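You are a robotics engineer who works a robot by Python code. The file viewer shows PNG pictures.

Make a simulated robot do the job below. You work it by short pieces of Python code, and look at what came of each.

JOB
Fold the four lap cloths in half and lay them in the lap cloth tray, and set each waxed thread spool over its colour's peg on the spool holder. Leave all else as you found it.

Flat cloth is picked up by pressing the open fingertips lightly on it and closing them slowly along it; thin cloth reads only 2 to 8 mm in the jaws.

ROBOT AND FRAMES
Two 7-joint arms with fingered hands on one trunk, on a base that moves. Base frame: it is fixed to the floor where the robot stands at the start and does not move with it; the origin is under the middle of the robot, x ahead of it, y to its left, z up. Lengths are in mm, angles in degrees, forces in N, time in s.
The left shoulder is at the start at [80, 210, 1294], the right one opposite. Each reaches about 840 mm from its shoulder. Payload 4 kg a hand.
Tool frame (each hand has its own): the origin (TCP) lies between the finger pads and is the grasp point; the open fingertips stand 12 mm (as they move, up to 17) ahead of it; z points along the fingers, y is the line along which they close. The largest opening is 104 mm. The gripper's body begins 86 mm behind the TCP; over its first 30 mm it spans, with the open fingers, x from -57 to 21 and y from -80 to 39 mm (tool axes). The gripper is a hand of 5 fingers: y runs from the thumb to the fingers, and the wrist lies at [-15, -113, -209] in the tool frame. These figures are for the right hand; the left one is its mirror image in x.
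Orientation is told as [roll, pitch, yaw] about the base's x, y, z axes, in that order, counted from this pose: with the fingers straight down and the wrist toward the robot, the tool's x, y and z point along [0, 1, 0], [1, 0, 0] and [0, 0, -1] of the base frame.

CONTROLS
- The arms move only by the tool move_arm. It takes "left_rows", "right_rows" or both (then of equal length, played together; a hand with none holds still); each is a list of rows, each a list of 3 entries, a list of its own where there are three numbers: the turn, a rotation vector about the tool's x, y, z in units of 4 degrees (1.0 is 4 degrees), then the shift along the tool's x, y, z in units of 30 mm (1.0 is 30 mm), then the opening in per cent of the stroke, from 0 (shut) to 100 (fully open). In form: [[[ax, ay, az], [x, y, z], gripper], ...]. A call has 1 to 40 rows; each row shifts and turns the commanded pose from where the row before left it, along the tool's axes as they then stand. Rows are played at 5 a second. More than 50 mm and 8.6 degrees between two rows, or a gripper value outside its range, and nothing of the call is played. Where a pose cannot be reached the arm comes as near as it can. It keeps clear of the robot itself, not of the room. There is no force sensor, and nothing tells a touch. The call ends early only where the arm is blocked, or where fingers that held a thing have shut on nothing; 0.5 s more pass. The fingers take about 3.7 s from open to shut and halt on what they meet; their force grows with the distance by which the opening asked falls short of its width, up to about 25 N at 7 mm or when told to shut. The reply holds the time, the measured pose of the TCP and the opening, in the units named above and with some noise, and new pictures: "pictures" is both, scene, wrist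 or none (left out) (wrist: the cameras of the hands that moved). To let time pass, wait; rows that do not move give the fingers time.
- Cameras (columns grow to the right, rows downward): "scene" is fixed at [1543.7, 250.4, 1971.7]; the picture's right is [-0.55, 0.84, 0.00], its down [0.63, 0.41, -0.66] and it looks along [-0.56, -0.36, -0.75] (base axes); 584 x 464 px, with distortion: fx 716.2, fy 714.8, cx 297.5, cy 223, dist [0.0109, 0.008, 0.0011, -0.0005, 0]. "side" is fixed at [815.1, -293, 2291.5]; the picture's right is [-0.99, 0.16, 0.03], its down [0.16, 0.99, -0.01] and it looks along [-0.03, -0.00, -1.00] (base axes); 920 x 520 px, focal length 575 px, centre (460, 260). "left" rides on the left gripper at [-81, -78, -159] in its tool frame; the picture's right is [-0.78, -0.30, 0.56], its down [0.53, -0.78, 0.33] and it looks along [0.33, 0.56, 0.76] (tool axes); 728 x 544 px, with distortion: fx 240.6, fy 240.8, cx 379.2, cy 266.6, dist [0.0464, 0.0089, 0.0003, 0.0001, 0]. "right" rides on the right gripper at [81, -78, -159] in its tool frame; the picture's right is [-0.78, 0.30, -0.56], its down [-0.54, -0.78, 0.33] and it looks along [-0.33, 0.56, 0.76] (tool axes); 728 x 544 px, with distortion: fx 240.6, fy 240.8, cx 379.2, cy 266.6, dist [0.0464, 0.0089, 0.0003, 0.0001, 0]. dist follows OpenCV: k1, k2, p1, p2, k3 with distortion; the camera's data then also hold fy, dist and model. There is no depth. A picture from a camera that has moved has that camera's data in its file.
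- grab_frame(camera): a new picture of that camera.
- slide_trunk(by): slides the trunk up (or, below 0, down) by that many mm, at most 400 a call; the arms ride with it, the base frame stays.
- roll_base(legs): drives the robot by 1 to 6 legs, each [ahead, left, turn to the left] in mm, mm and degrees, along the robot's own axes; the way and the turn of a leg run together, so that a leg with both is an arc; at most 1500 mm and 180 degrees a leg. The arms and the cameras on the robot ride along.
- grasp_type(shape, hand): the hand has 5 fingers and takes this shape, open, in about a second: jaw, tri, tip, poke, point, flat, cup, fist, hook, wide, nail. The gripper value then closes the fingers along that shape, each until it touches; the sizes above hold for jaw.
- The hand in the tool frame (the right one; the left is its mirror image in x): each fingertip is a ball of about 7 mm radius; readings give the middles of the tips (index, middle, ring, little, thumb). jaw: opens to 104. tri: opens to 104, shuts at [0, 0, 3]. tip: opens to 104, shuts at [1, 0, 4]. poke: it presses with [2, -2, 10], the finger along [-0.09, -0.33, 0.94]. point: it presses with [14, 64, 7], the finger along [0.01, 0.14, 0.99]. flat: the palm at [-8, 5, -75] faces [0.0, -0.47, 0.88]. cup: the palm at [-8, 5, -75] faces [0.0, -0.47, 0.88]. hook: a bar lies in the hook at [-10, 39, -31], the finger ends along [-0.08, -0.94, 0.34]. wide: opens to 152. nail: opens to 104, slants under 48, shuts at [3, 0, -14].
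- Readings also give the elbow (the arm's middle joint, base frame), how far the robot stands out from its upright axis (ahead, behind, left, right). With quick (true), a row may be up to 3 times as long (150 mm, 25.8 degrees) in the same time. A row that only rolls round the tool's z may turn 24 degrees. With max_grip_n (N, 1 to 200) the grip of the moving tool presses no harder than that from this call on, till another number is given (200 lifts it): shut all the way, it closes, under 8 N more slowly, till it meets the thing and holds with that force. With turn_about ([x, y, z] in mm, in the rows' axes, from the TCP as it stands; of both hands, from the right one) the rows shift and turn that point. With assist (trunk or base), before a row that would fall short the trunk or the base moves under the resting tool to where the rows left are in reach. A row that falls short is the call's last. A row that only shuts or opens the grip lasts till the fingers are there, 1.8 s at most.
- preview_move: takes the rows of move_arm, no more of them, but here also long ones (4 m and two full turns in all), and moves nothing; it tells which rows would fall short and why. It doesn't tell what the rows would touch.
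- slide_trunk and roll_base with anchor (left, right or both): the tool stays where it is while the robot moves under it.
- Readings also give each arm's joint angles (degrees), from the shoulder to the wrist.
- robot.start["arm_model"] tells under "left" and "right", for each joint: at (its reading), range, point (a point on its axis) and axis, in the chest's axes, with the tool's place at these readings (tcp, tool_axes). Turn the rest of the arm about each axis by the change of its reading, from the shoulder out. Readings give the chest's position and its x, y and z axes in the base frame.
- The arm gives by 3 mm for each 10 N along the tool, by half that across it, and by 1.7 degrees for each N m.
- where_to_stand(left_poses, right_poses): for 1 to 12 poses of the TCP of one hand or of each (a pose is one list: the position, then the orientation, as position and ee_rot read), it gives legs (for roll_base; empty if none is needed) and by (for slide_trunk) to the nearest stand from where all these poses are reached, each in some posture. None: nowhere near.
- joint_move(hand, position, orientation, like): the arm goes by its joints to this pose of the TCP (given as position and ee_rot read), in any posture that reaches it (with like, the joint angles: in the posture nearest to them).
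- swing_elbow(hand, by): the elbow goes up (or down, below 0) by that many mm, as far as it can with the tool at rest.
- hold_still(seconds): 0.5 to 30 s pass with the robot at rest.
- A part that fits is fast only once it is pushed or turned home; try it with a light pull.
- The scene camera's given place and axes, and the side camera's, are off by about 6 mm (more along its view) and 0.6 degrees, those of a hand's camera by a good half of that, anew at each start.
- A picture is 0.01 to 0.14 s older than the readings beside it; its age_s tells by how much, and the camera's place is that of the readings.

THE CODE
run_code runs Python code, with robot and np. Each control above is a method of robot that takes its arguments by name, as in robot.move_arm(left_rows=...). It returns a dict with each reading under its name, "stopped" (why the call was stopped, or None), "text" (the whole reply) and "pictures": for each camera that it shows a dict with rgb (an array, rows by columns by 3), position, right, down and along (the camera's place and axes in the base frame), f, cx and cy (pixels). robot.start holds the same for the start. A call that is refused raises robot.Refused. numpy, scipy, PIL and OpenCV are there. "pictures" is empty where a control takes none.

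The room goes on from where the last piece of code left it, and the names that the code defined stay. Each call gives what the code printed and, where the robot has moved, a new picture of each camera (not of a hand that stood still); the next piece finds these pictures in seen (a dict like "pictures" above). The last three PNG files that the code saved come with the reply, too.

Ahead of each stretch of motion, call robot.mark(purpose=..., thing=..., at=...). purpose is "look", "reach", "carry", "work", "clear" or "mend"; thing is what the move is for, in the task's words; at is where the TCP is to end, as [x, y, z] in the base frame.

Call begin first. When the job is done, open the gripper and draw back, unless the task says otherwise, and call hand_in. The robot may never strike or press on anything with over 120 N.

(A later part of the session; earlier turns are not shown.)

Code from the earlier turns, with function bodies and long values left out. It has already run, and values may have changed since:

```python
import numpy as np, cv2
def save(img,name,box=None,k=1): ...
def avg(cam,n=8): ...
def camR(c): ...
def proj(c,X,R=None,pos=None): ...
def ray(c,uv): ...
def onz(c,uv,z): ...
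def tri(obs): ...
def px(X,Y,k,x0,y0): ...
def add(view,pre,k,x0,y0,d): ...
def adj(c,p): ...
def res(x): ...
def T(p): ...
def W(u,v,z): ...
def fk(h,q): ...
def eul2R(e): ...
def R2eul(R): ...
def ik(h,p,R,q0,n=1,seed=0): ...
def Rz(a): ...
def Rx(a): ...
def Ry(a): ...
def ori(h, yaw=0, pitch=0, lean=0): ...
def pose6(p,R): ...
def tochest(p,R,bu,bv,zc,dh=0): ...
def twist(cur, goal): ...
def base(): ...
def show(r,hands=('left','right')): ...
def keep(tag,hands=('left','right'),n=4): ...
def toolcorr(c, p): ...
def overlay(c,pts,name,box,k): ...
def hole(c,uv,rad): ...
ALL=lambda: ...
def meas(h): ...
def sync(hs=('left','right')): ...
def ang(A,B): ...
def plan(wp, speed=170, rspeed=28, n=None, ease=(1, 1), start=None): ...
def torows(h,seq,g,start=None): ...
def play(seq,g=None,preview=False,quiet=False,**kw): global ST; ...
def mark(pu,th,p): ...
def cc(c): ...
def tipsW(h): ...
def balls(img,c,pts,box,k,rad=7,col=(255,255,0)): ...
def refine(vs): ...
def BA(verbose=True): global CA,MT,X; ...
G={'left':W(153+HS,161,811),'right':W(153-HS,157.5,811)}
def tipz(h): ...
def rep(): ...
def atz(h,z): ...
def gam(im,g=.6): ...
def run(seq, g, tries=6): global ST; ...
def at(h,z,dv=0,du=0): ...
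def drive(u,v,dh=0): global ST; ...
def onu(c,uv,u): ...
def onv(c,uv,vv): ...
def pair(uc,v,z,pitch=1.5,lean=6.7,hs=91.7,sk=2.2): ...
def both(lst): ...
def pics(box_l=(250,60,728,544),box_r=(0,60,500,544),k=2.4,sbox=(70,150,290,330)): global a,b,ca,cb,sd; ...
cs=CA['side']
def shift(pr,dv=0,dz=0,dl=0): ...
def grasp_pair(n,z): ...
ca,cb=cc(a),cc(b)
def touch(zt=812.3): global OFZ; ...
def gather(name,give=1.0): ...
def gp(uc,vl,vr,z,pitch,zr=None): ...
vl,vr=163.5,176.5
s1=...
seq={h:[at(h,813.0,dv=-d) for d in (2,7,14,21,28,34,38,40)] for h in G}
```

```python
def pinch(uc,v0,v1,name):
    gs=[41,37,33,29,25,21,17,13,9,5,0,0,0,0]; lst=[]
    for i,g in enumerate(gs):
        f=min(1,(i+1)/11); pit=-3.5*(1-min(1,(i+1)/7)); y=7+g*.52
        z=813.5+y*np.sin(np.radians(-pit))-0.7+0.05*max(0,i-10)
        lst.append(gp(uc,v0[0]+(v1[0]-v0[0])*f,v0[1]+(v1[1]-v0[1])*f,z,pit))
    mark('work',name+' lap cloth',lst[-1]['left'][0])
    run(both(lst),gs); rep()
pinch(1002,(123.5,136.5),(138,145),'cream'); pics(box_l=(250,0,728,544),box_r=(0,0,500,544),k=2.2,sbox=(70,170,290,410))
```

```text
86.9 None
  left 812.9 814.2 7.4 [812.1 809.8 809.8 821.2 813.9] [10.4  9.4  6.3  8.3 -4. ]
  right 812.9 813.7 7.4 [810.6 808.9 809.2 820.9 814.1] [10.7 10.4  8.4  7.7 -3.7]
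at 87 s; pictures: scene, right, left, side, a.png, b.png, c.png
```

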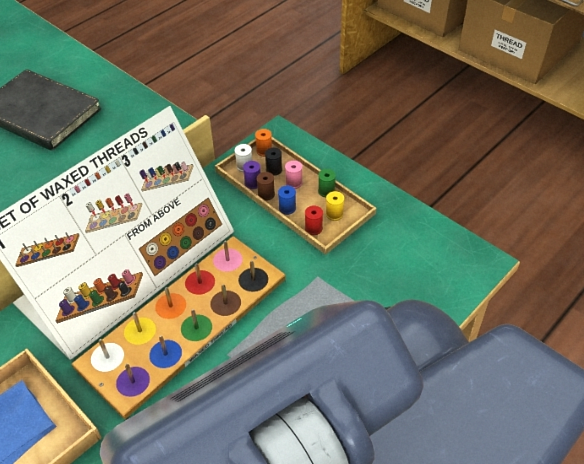

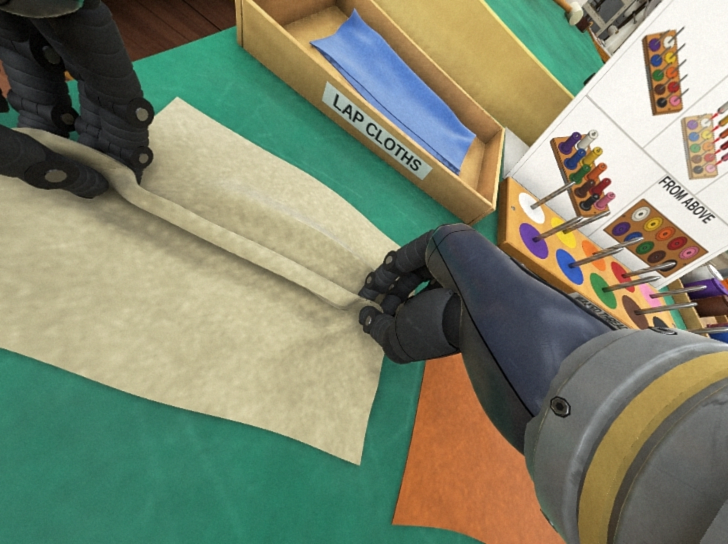

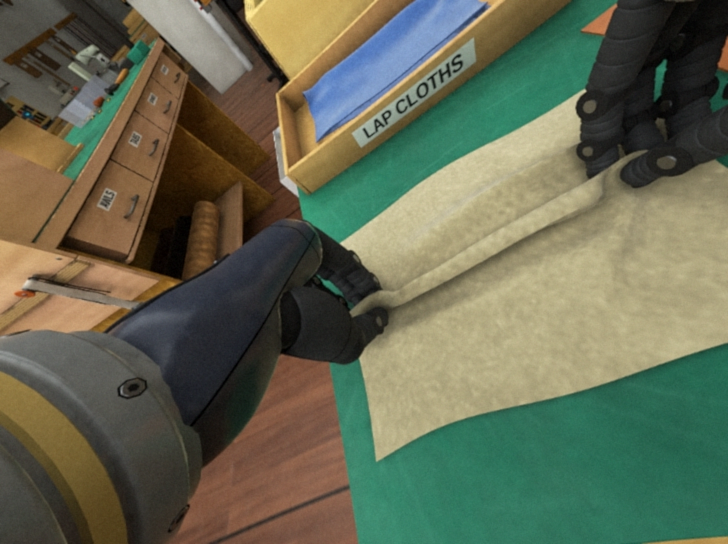

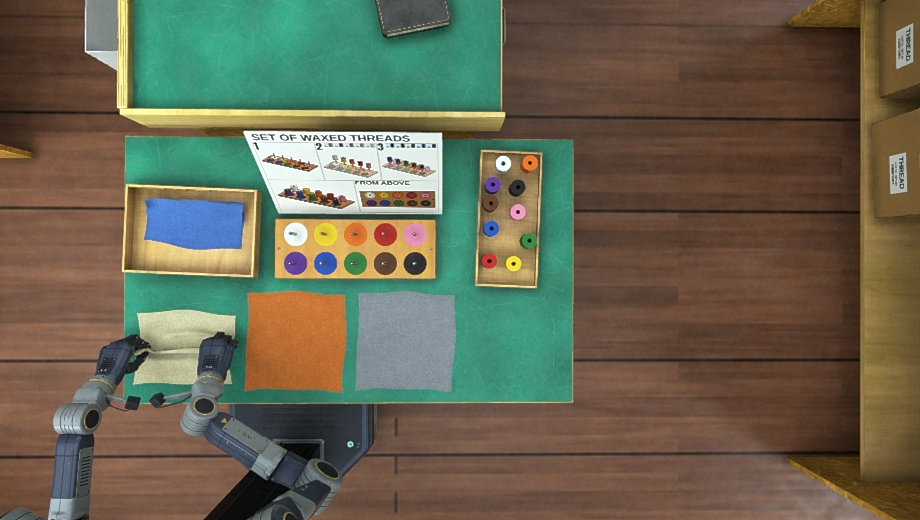

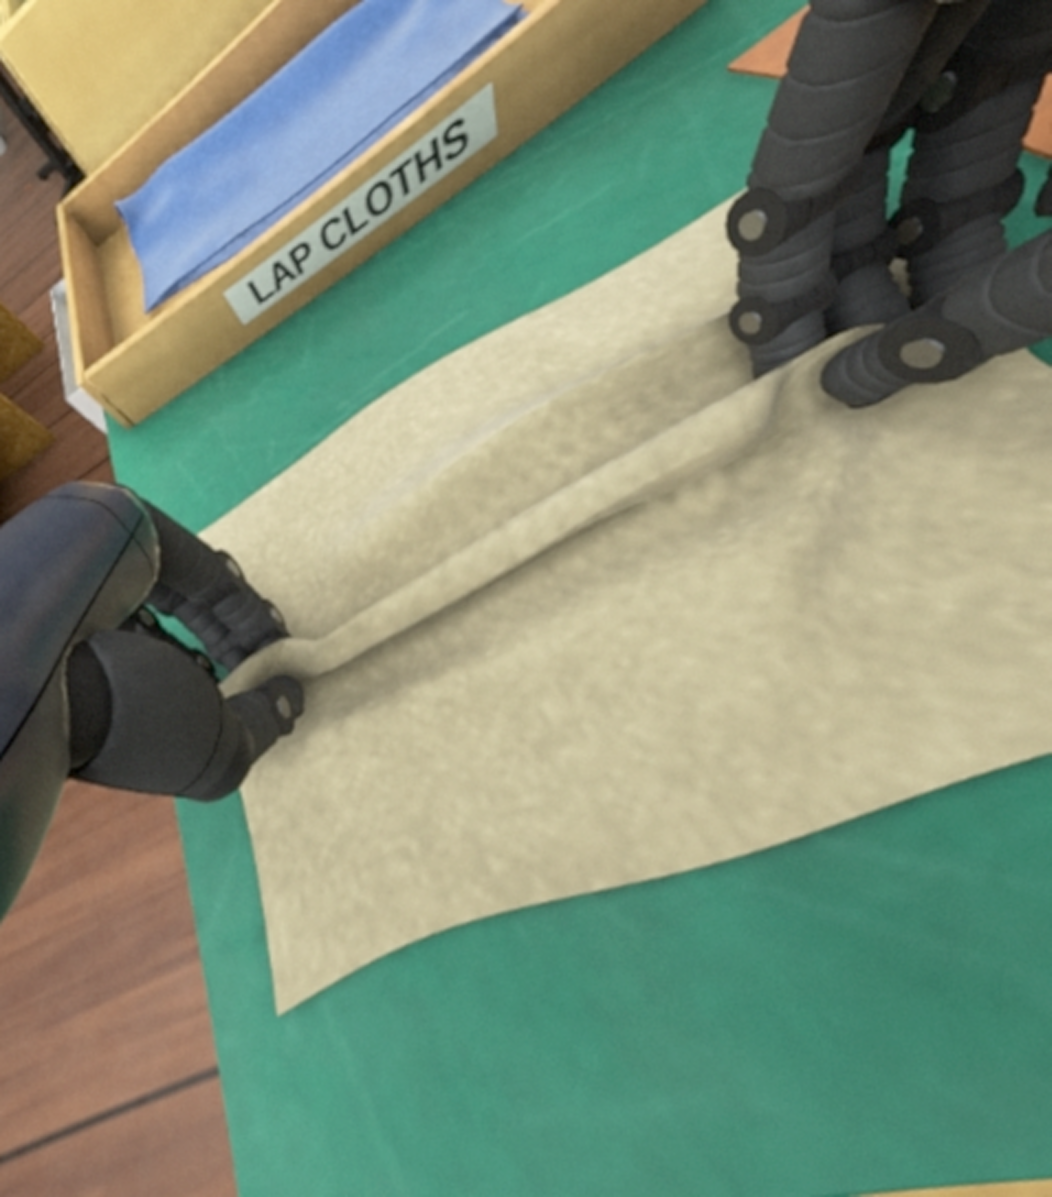

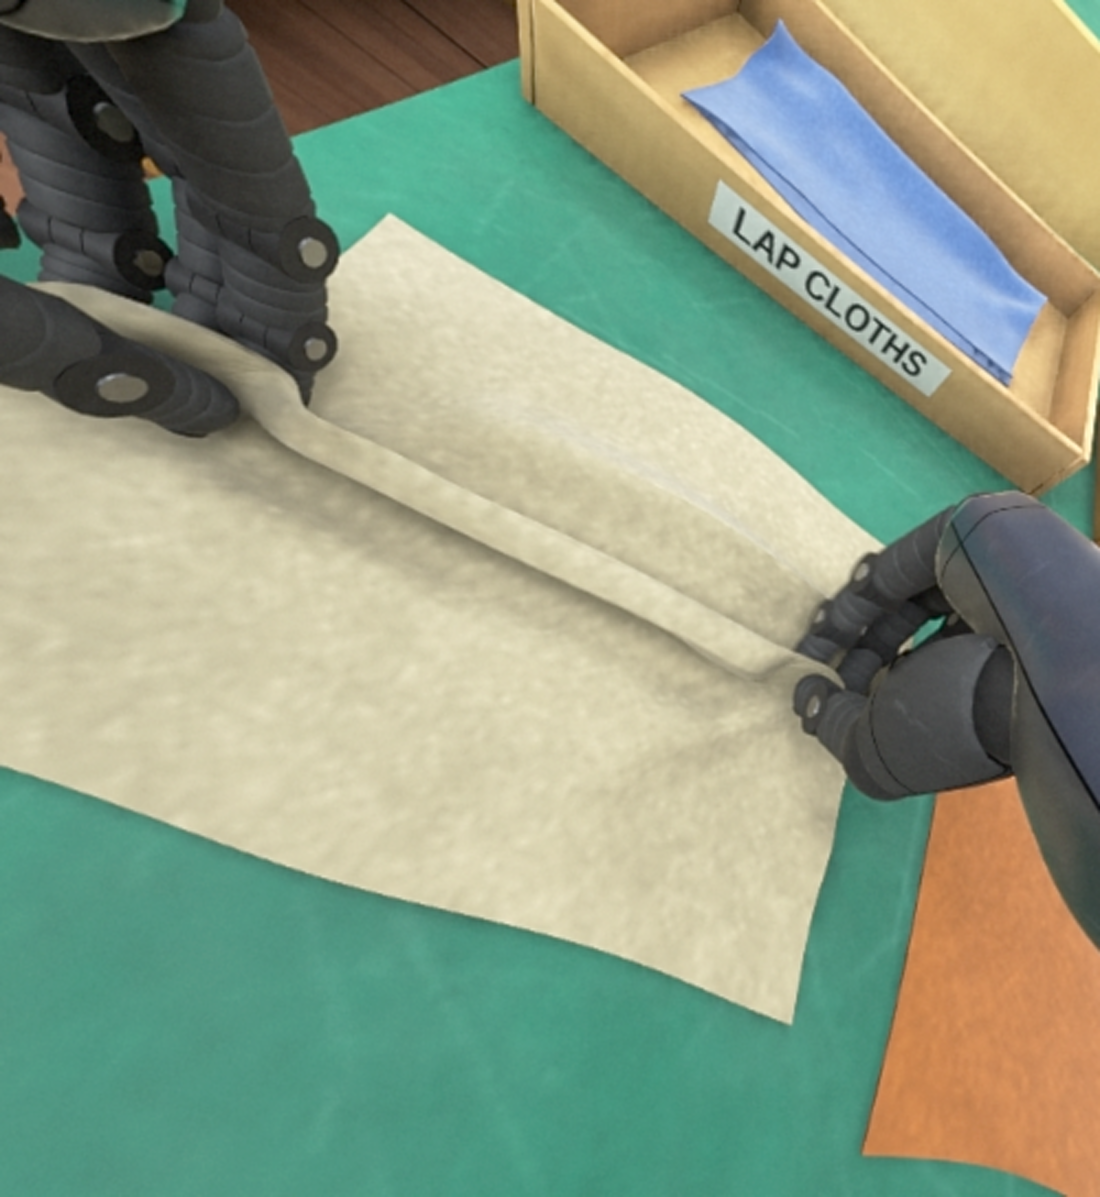

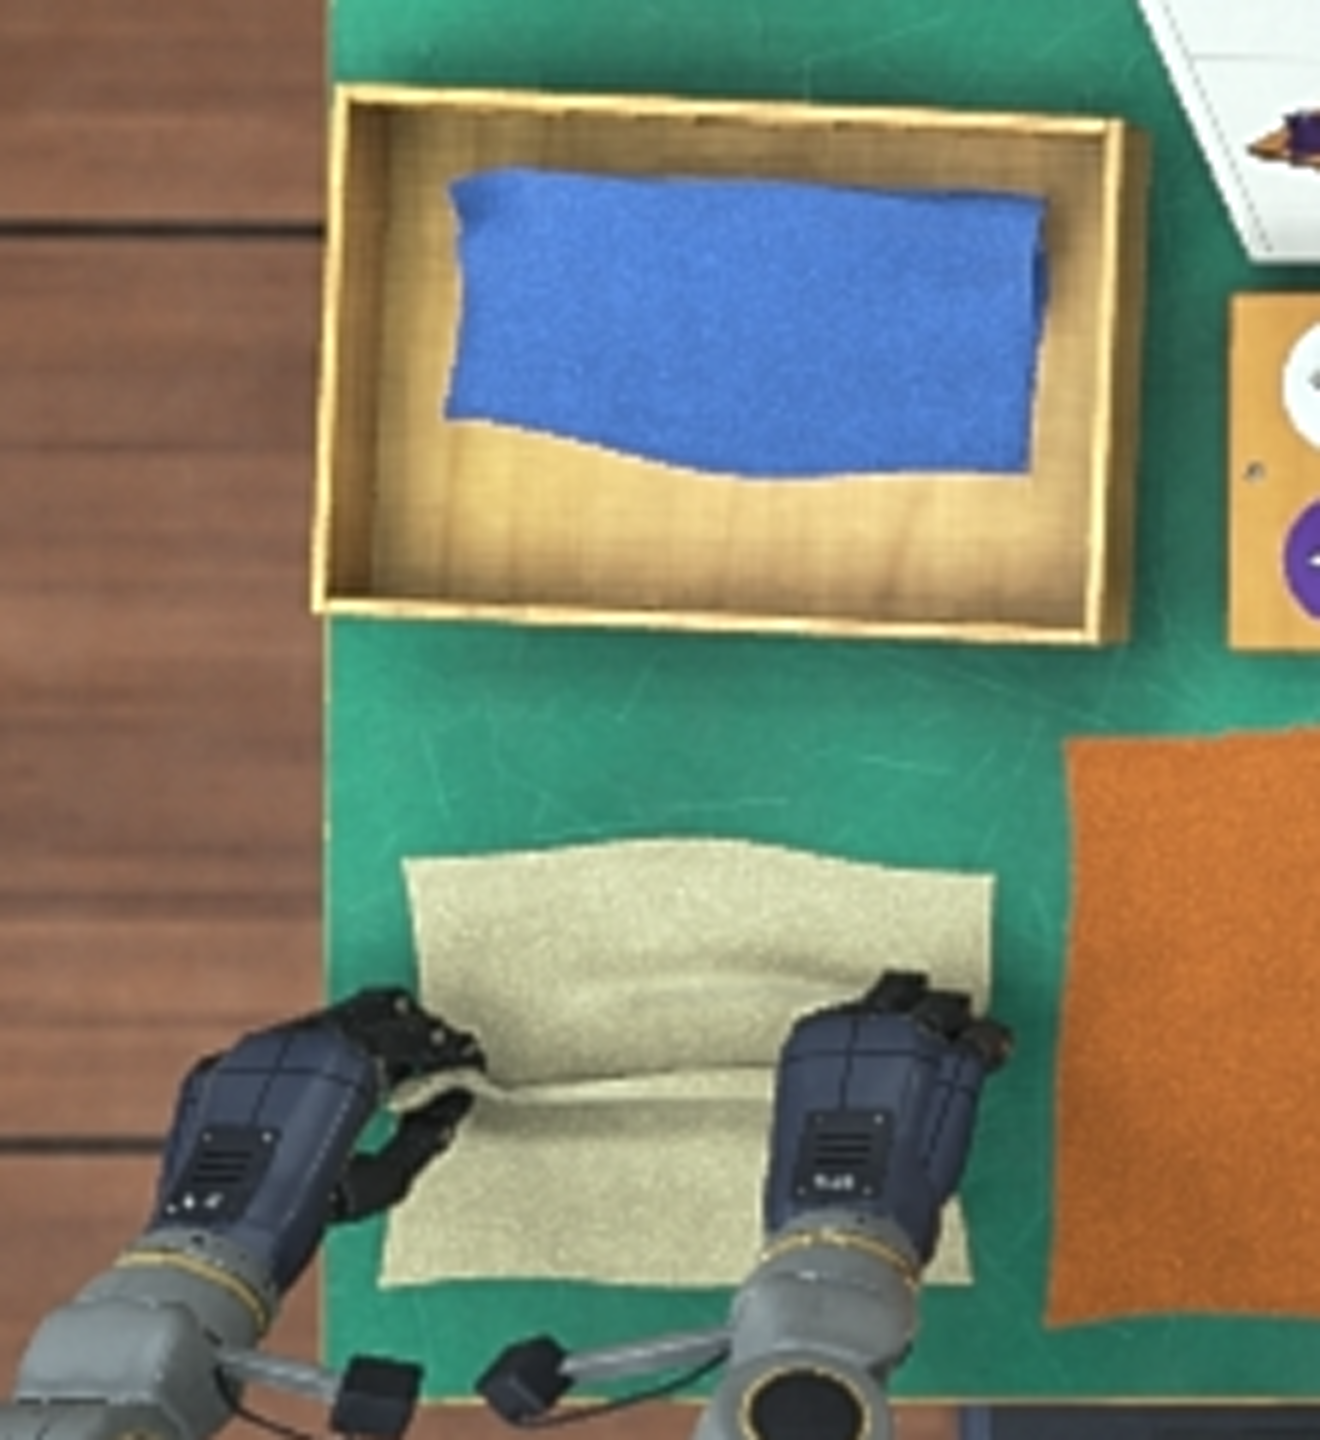

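```python
print('back',T(onz(cs,[px(402,859,6,70,170),px(994,877,6,70,170)],802.5)),'front',T(onz(cs,[px(380,1284,6,70,170),px(972,1284,6,70,170)],802.5)))
UT=974.; SK=3.8
def pr(uc,v,z,pitch,sk=SK): return pair(uc,v,z,pitch,6.7,92,sk)
up=[pr(1002,141.5,818,0,-3.5),pr(1002,142,850,1,-3),pr(1001,150,895,3,-1.5),pr(996,185,930,5,0),pr(984,250,936,6,2),pr(UT,300,930,6)]
mark('carry','cream lap cloth',pr(UT,478,845,0)['left'][0])
seq=plan(both(up),speed=110)
play(seq,0); pics()
```

```text
back [[1122.72  234.53  802.5 ]
 [ 872.56  226.97  802.5 ]] front [[1131.35   53.38  802.5 ]
 [ 881.33   52.79  802.5 ]]
t 90.5 stopped None base [1420.0, 186.3, -99.1] [ 850. -201.] chest z 1294.4
left [1064.3  304.1  930.5] rpy [-6.7 -6.  -0. ] open 0.5 q [-34.  11.  47. 104.   9. -71. -14.] elbow [1024.  -93.  997.]
right [883.4 296.3 930.1] rpy [ 6.6 -5.9  0.3] open 3.0 q [-18.  18. -22.  93. -16. -73.  43.] elbow [ 658.  -44. 1004.]
  err left [-1.7  0.3  0.5] 0.04 tips [[-9.0, 7.2, 3.7], [12.2, 11.0, 5.4], [28.0, 3.2, 1.1], [42.7, 4.2, -12.4], [2.7, 4.1, -2.4]]
  err right [1.4 0.1 0.1] 0.29 tips [[5.4, 11.5, 4.0], [-11.7, 9.2, 3.9], [-27.1, 4.1, -0.1], [-42.2, 5.4, -12.6], [2.8, -2.7, 0.7]]
at 91 s; pictures: scene, right, left, side, a.png, b.png, c.png
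```

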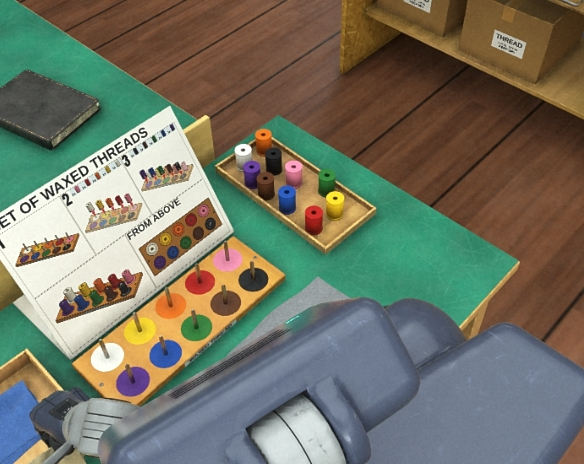

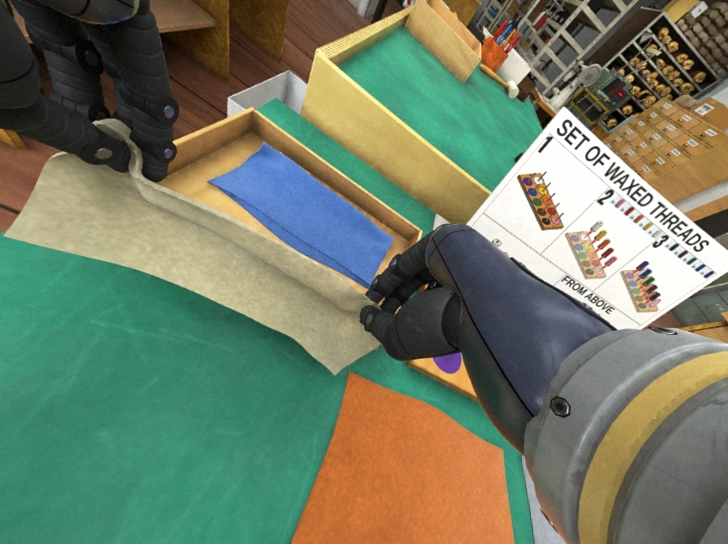

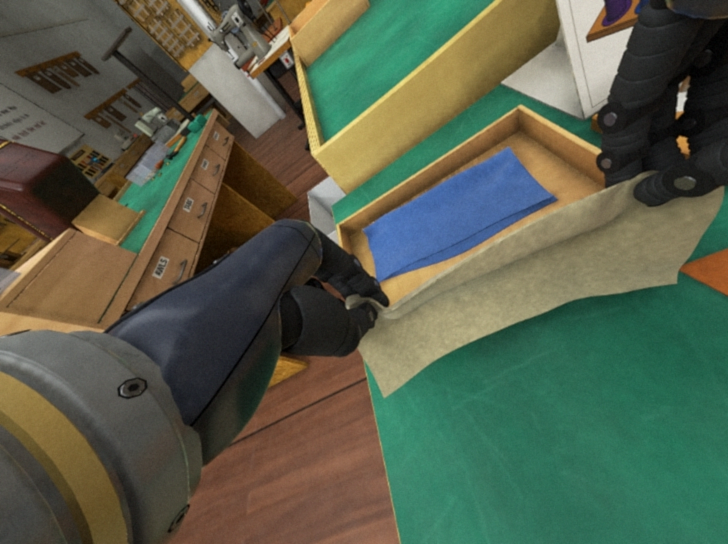

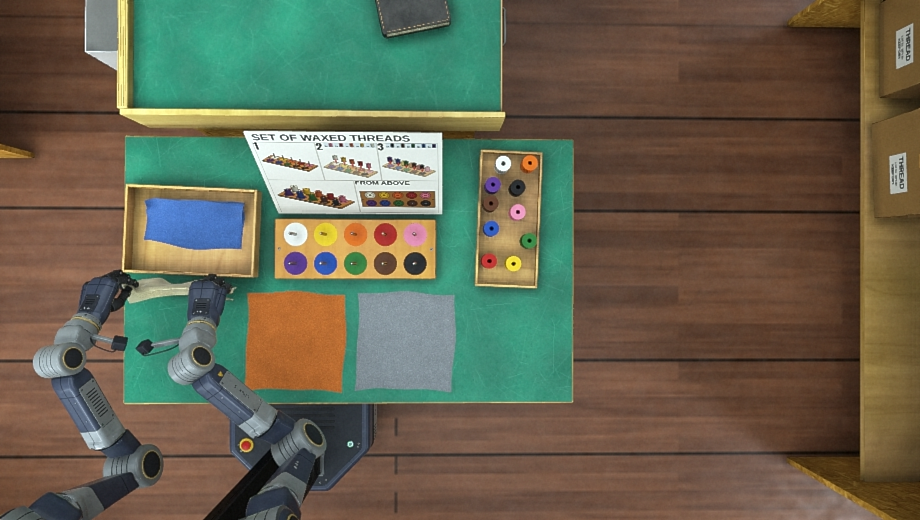

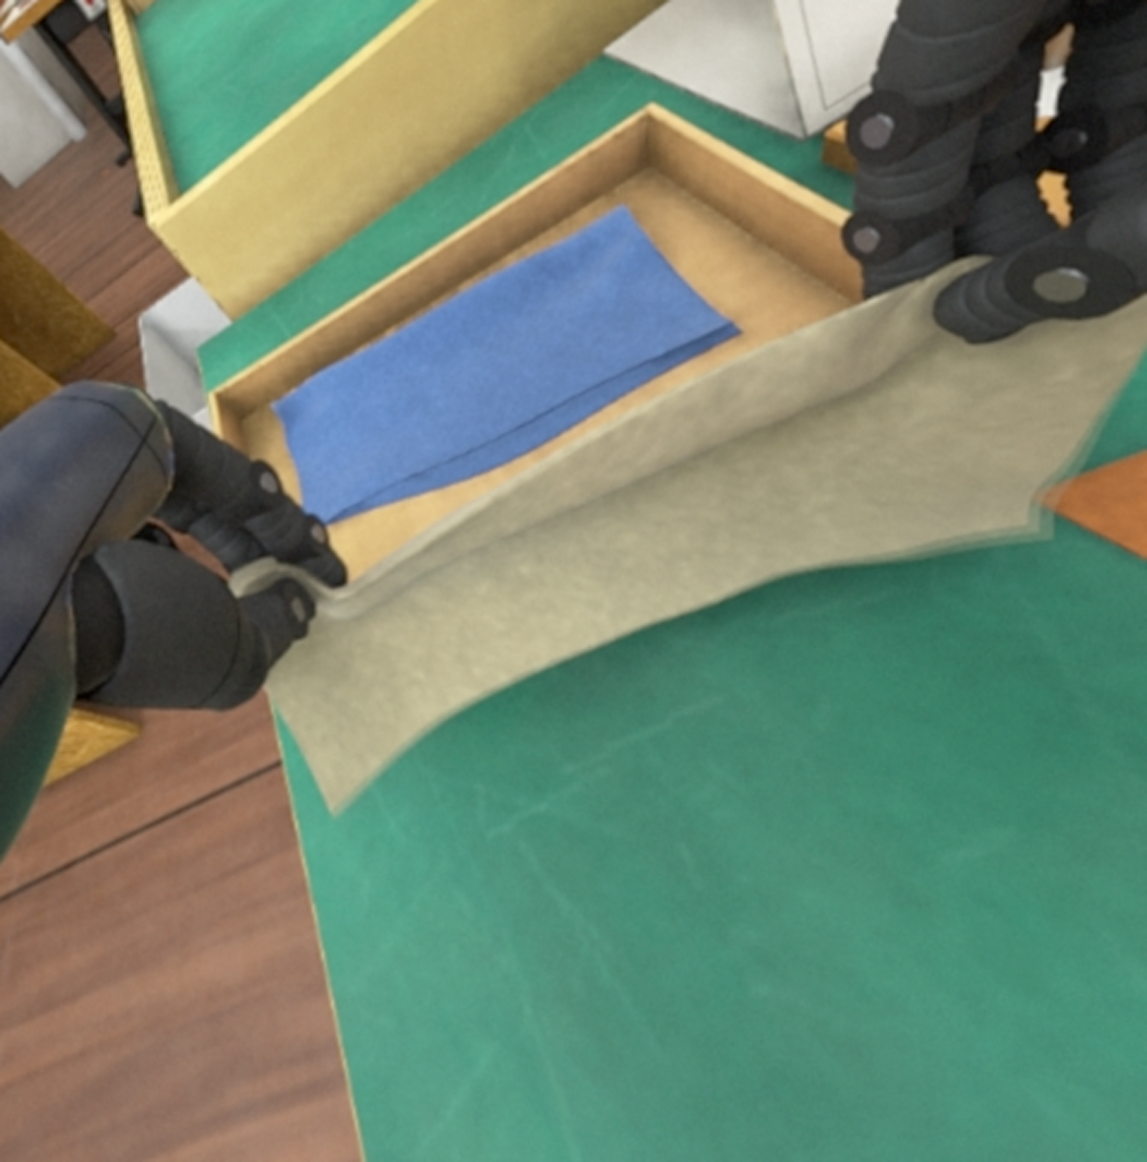

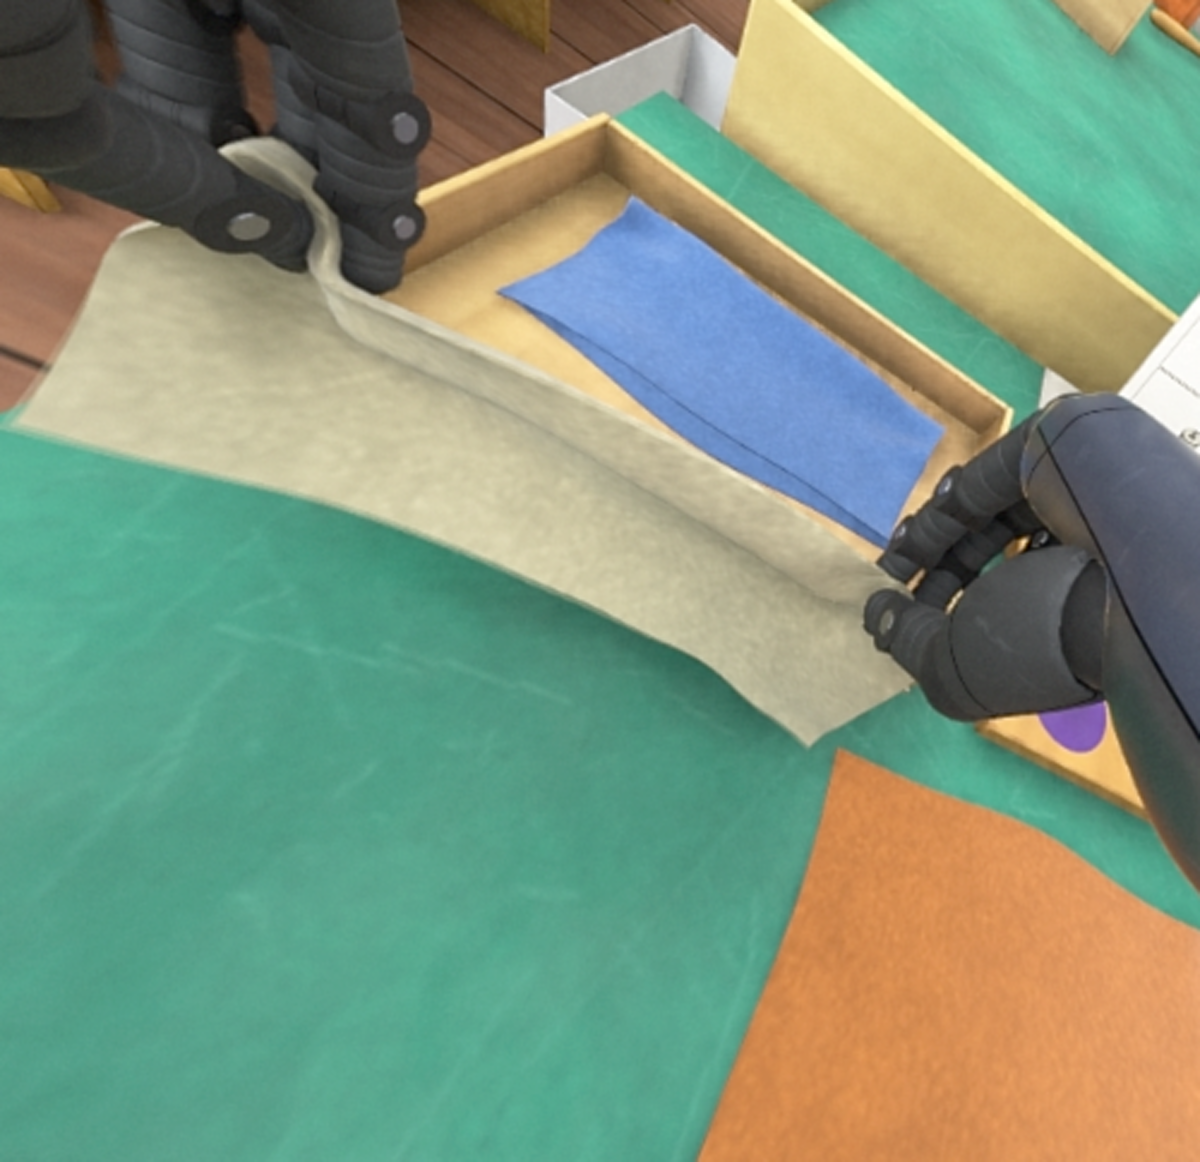

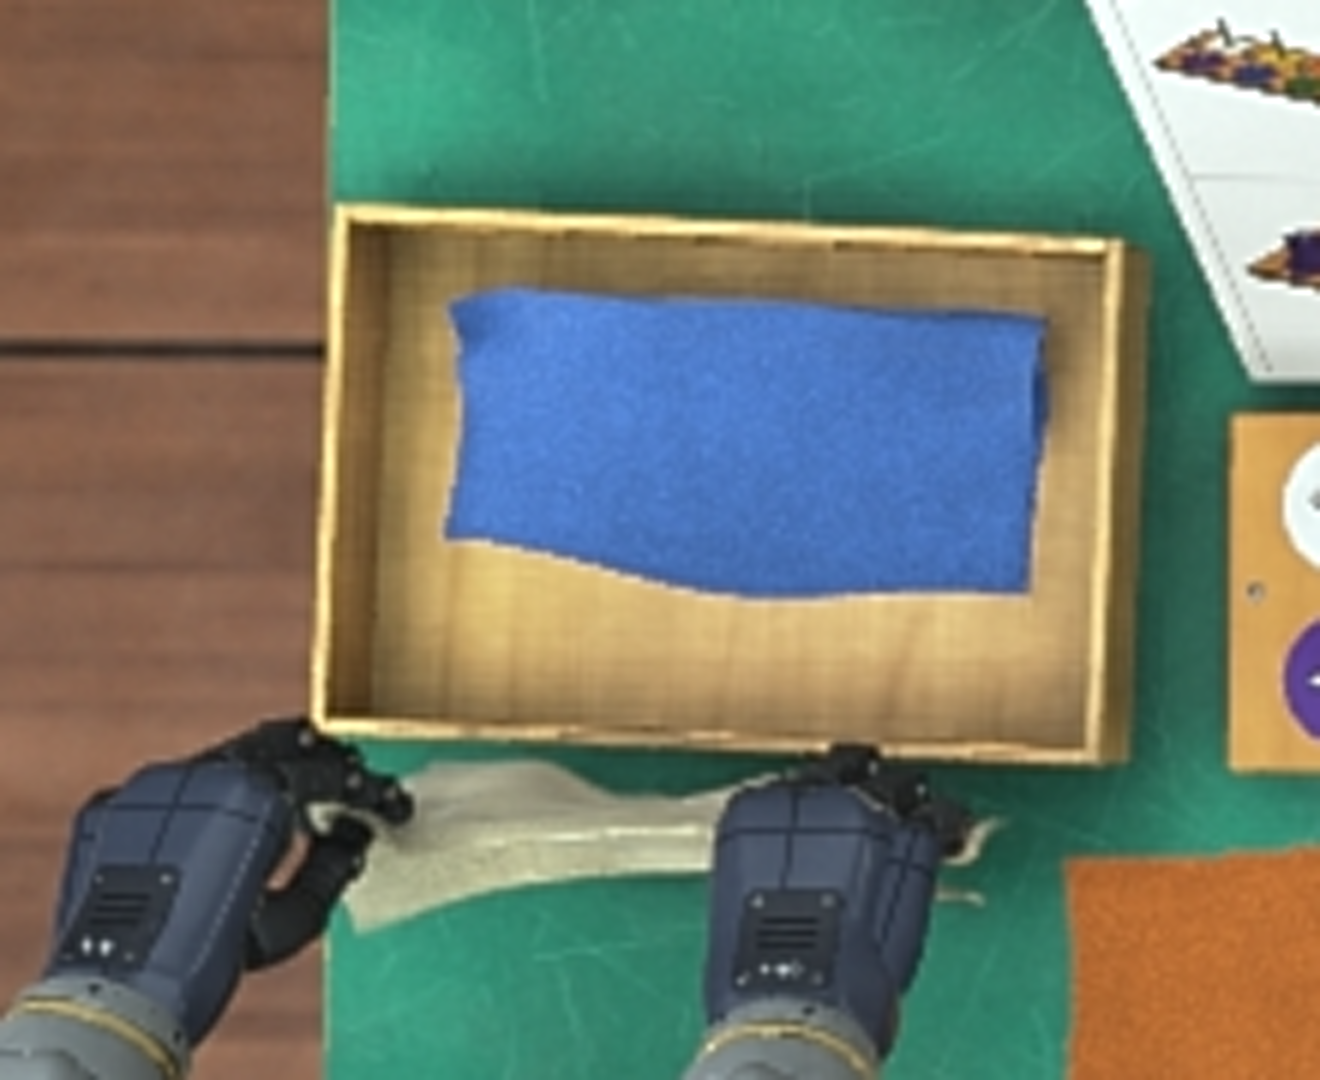

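```python
def pr(uc,v,z,pitch,sk=SK,hs=88.5): return pair(uc,v,z,pitch,6.7,hs,sk)
sw=[pr(UT,318,920,6),pr(UT,350,914,6),pr(UT,390,907,6),pr(UT,428,894,5),pr(UT,444,882,4),pr(UT,466,860,2),pr(UT,479,843,0)]
seq=plan(both(sw),speed=85)
play(seq,0); pics()
```

```text
t 95.8 stopped None base [1420.0, 186.3, -99.1] [ 850. -201.] chest z 1294.3
left [1061.6  482.8  844.2] rpy [-6.5 -0.1 -0. ] open 0.2 q [-11.  47.  42.  42.  -9. -48. -23.] elbow [1008.   80. 1078.]
right [885.9 476.2 842.3] rpy [ 6.7 -0.2 -0. ] open 3.1 q [-19.  52. -16.  26.  -4. -42.  37.] elbow [ 710.   94. 1095.]
  err left [-0.9  0.   1.2] 0.23 tips [[-8.3, 6.3, 3.5], [11.7, 13.1, 6.0], [28.0, 3.2, 1.1], [43.5, 4.1, -11.7], [4.8, 4.5, -2.0]]
  err right [ 0.4  1.  -0.7] 0.2 tips [[5.4, 11.5, 4.0], [-11.7, 9.2, 3.9], [-27.1, 4.1, -0.1], [-42.2, 5.4, -12.6], [2.8, -2.7, 0.7]]
at 96 s; pictures: scene, right, left, side, a.png, b.png, c.png
```

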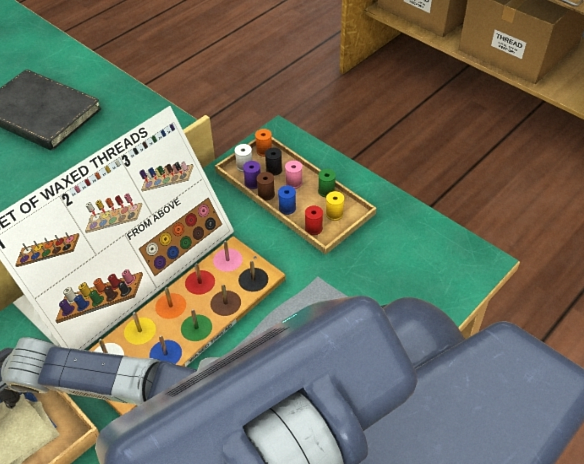

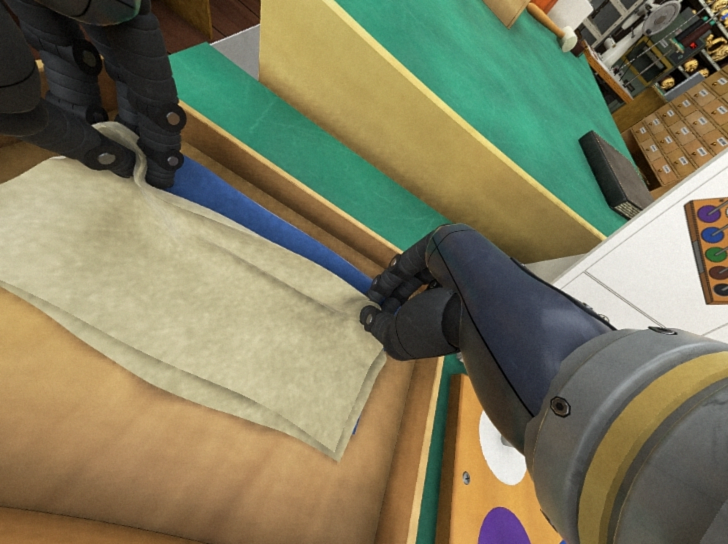

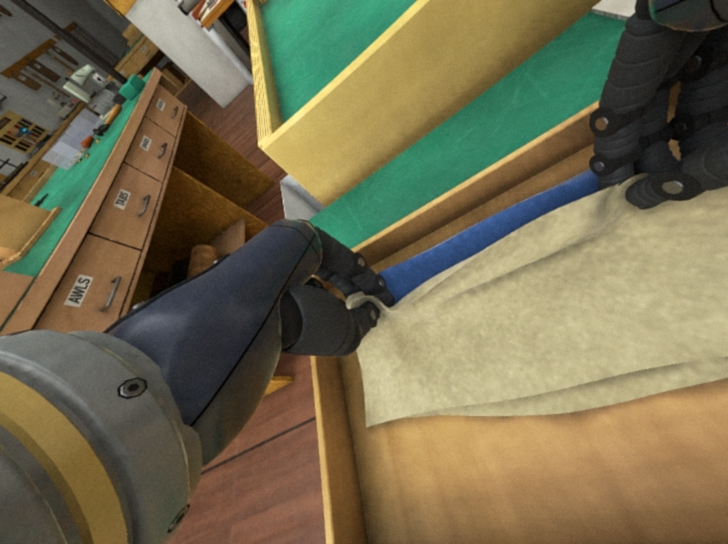

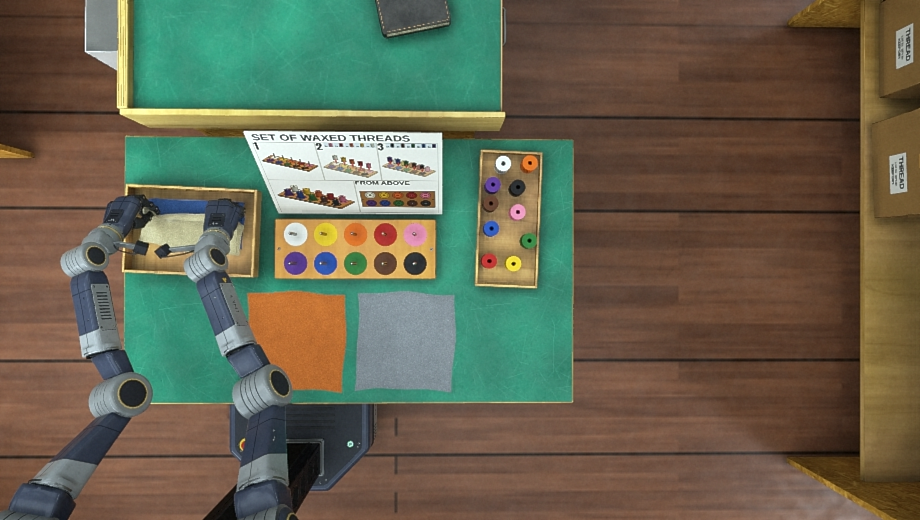

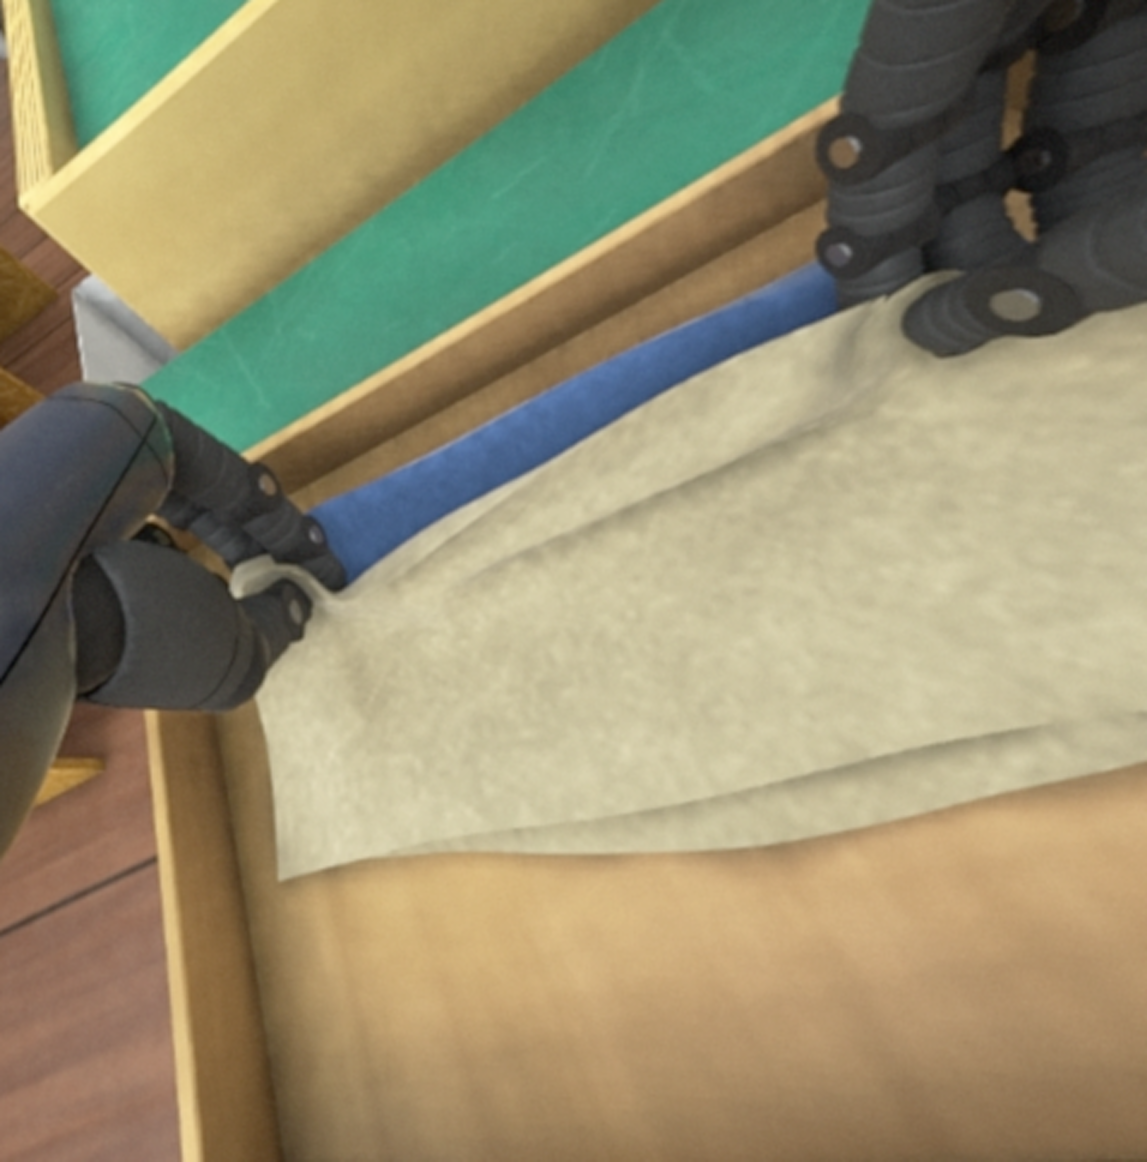

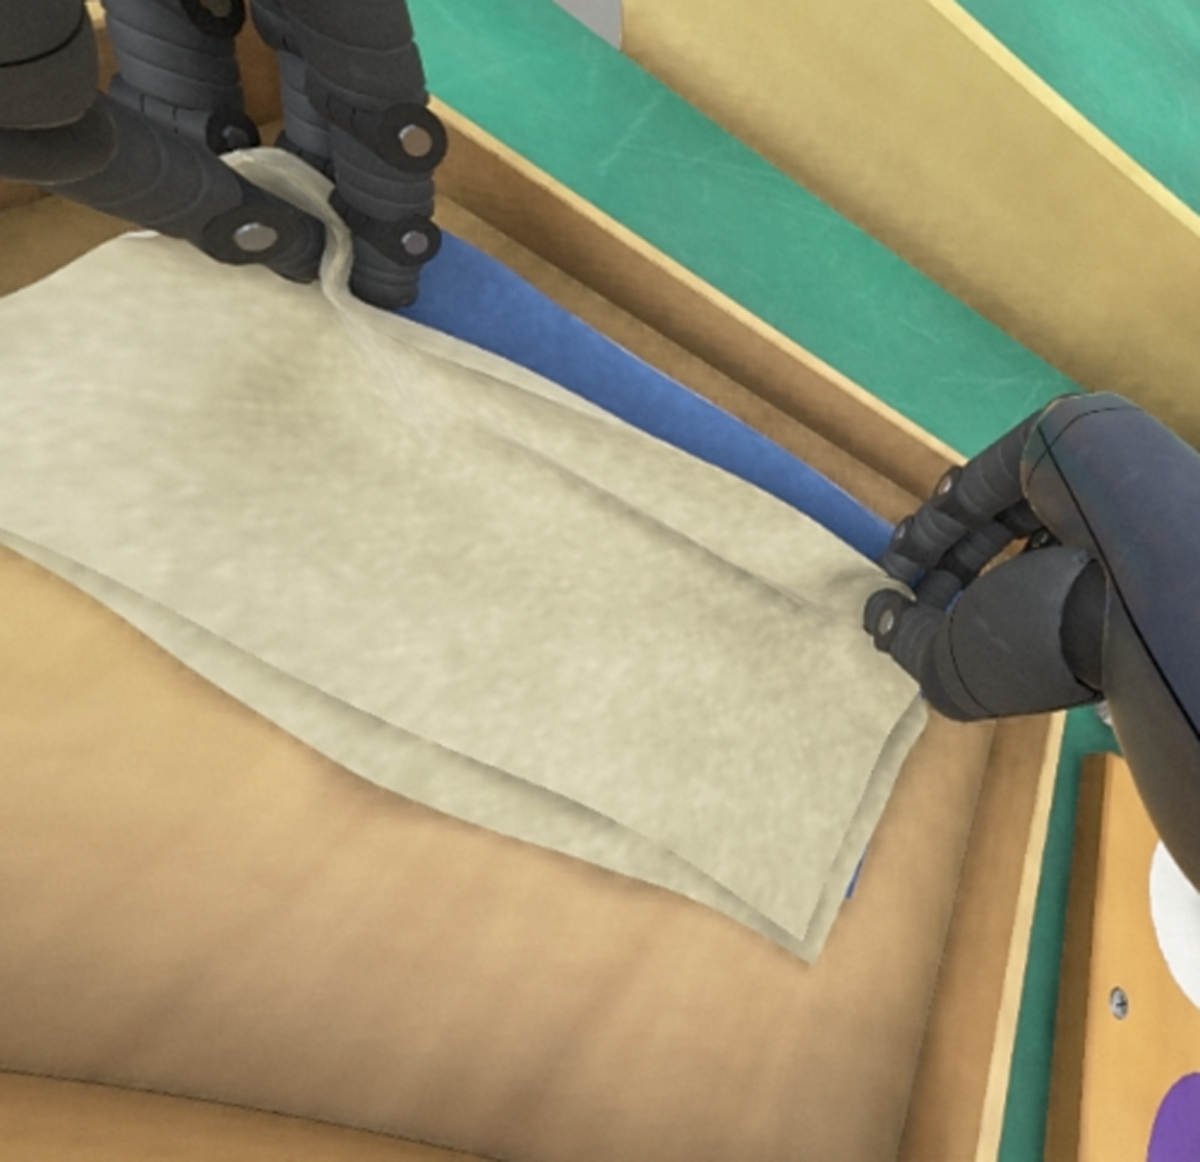

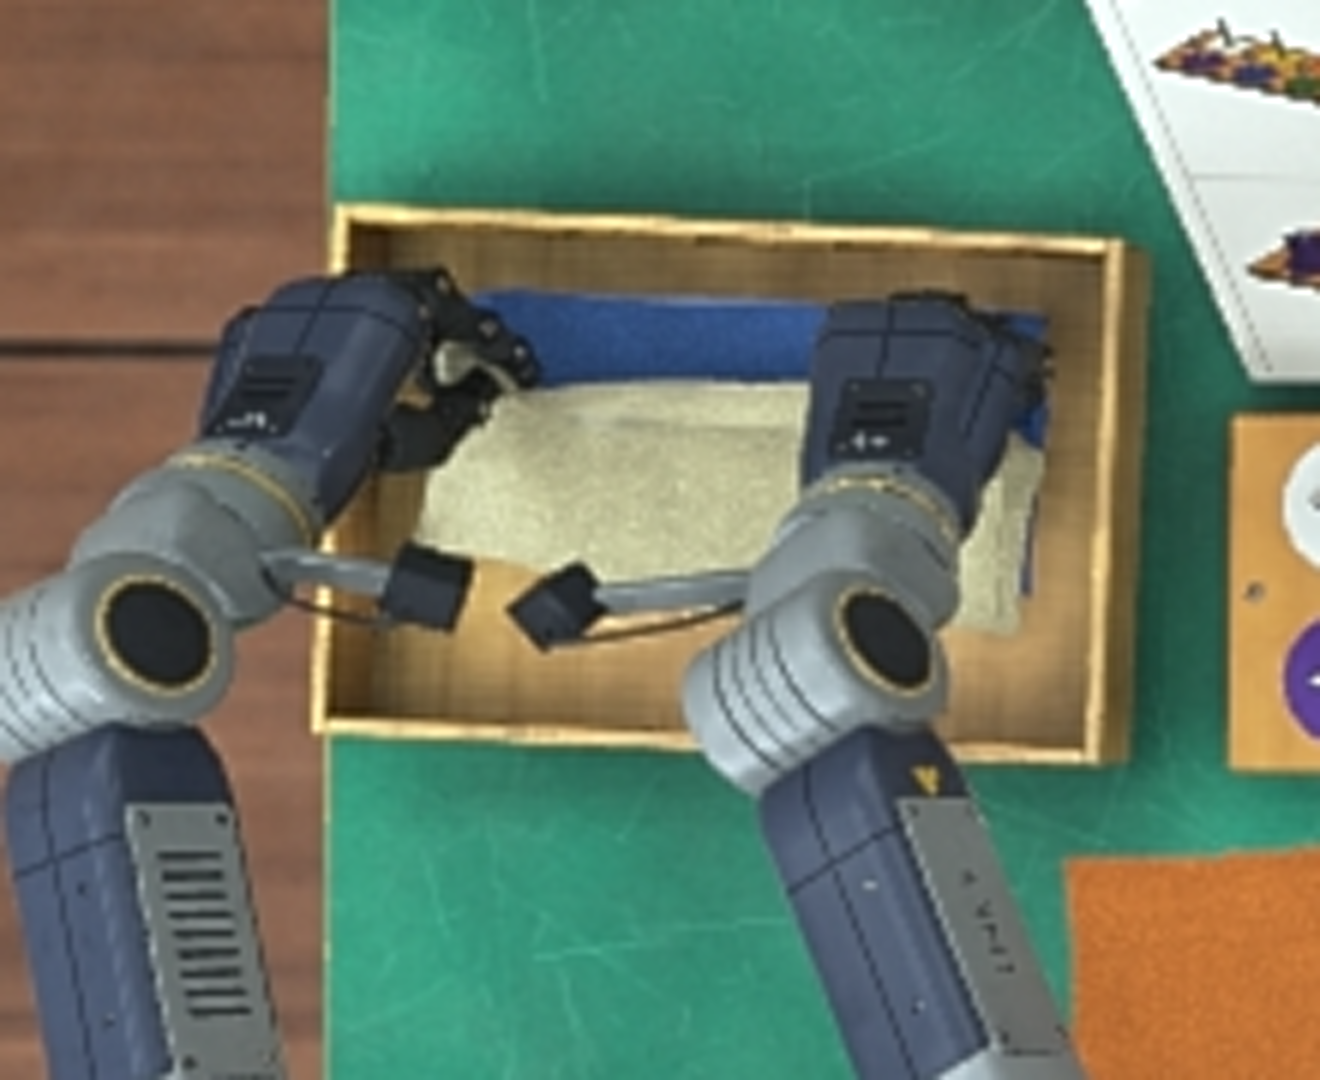

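```python
def release(v,z,name):
    rel=[pr(UT,v+2,z-1,1),pr(UT,v+4,z-1.5,2),pr(UT,v+6,z-1,3),pr(UT,v+7,z,3),pr(UT,v+8,z+3,3),pr(UT,v+8,z+10,3),pr(UT,v+6,z+22,3),pr(UT,v+2,z+37,3),pr(UT,v-4,z+48,3)]
    mark('clear',name+' lap cloth',rel[-1]['left'][0])
    return play(both(rel),[12,18,24,30,34,38,42,45,45])
release(479,843,'cream'); pics()
```

```text
t 98.3 stopped None base [1420.0, 186.3, -99.1] [ 850. -201.] chest z 1293.2
left [1061.7  478.8  892.1] rpy [-6.6 -3.  -0. ] open 44.8 q [-16.  45.  44.  54.  -8. -55. -23.] elbow [ 994.   71. 1072.]
right [885.5 471.3 889.6] rpy [ 6.9 -2.9 -0.1] open 46.7 q [-17.  48. -16.  42.  -5. -51.  37.] elbow [ 699.   82. 1078.]
  err left [-0.8 -0.   1.1] 0.1 tips [[-6.0, 30.2, 3.5], [10.1, 29.7, 3.4], [27.7, 31.2, -0.5], [43.0, 33.8, -12.6], [0.0, -31.4, 3.6]]
  err right [ 0.   0.1 -1.4] 0.26 tips [[5.4, 29.7, 3.8], [-11.0, 30.9, 3.7], [-26.5, 31.1, 0.9], [-43.1, 32.1, -11.2], [0.2, -30.8, 3.5]]
at 98 s; pictures: scene, right, left, side, a.png, b.png, c.png
```

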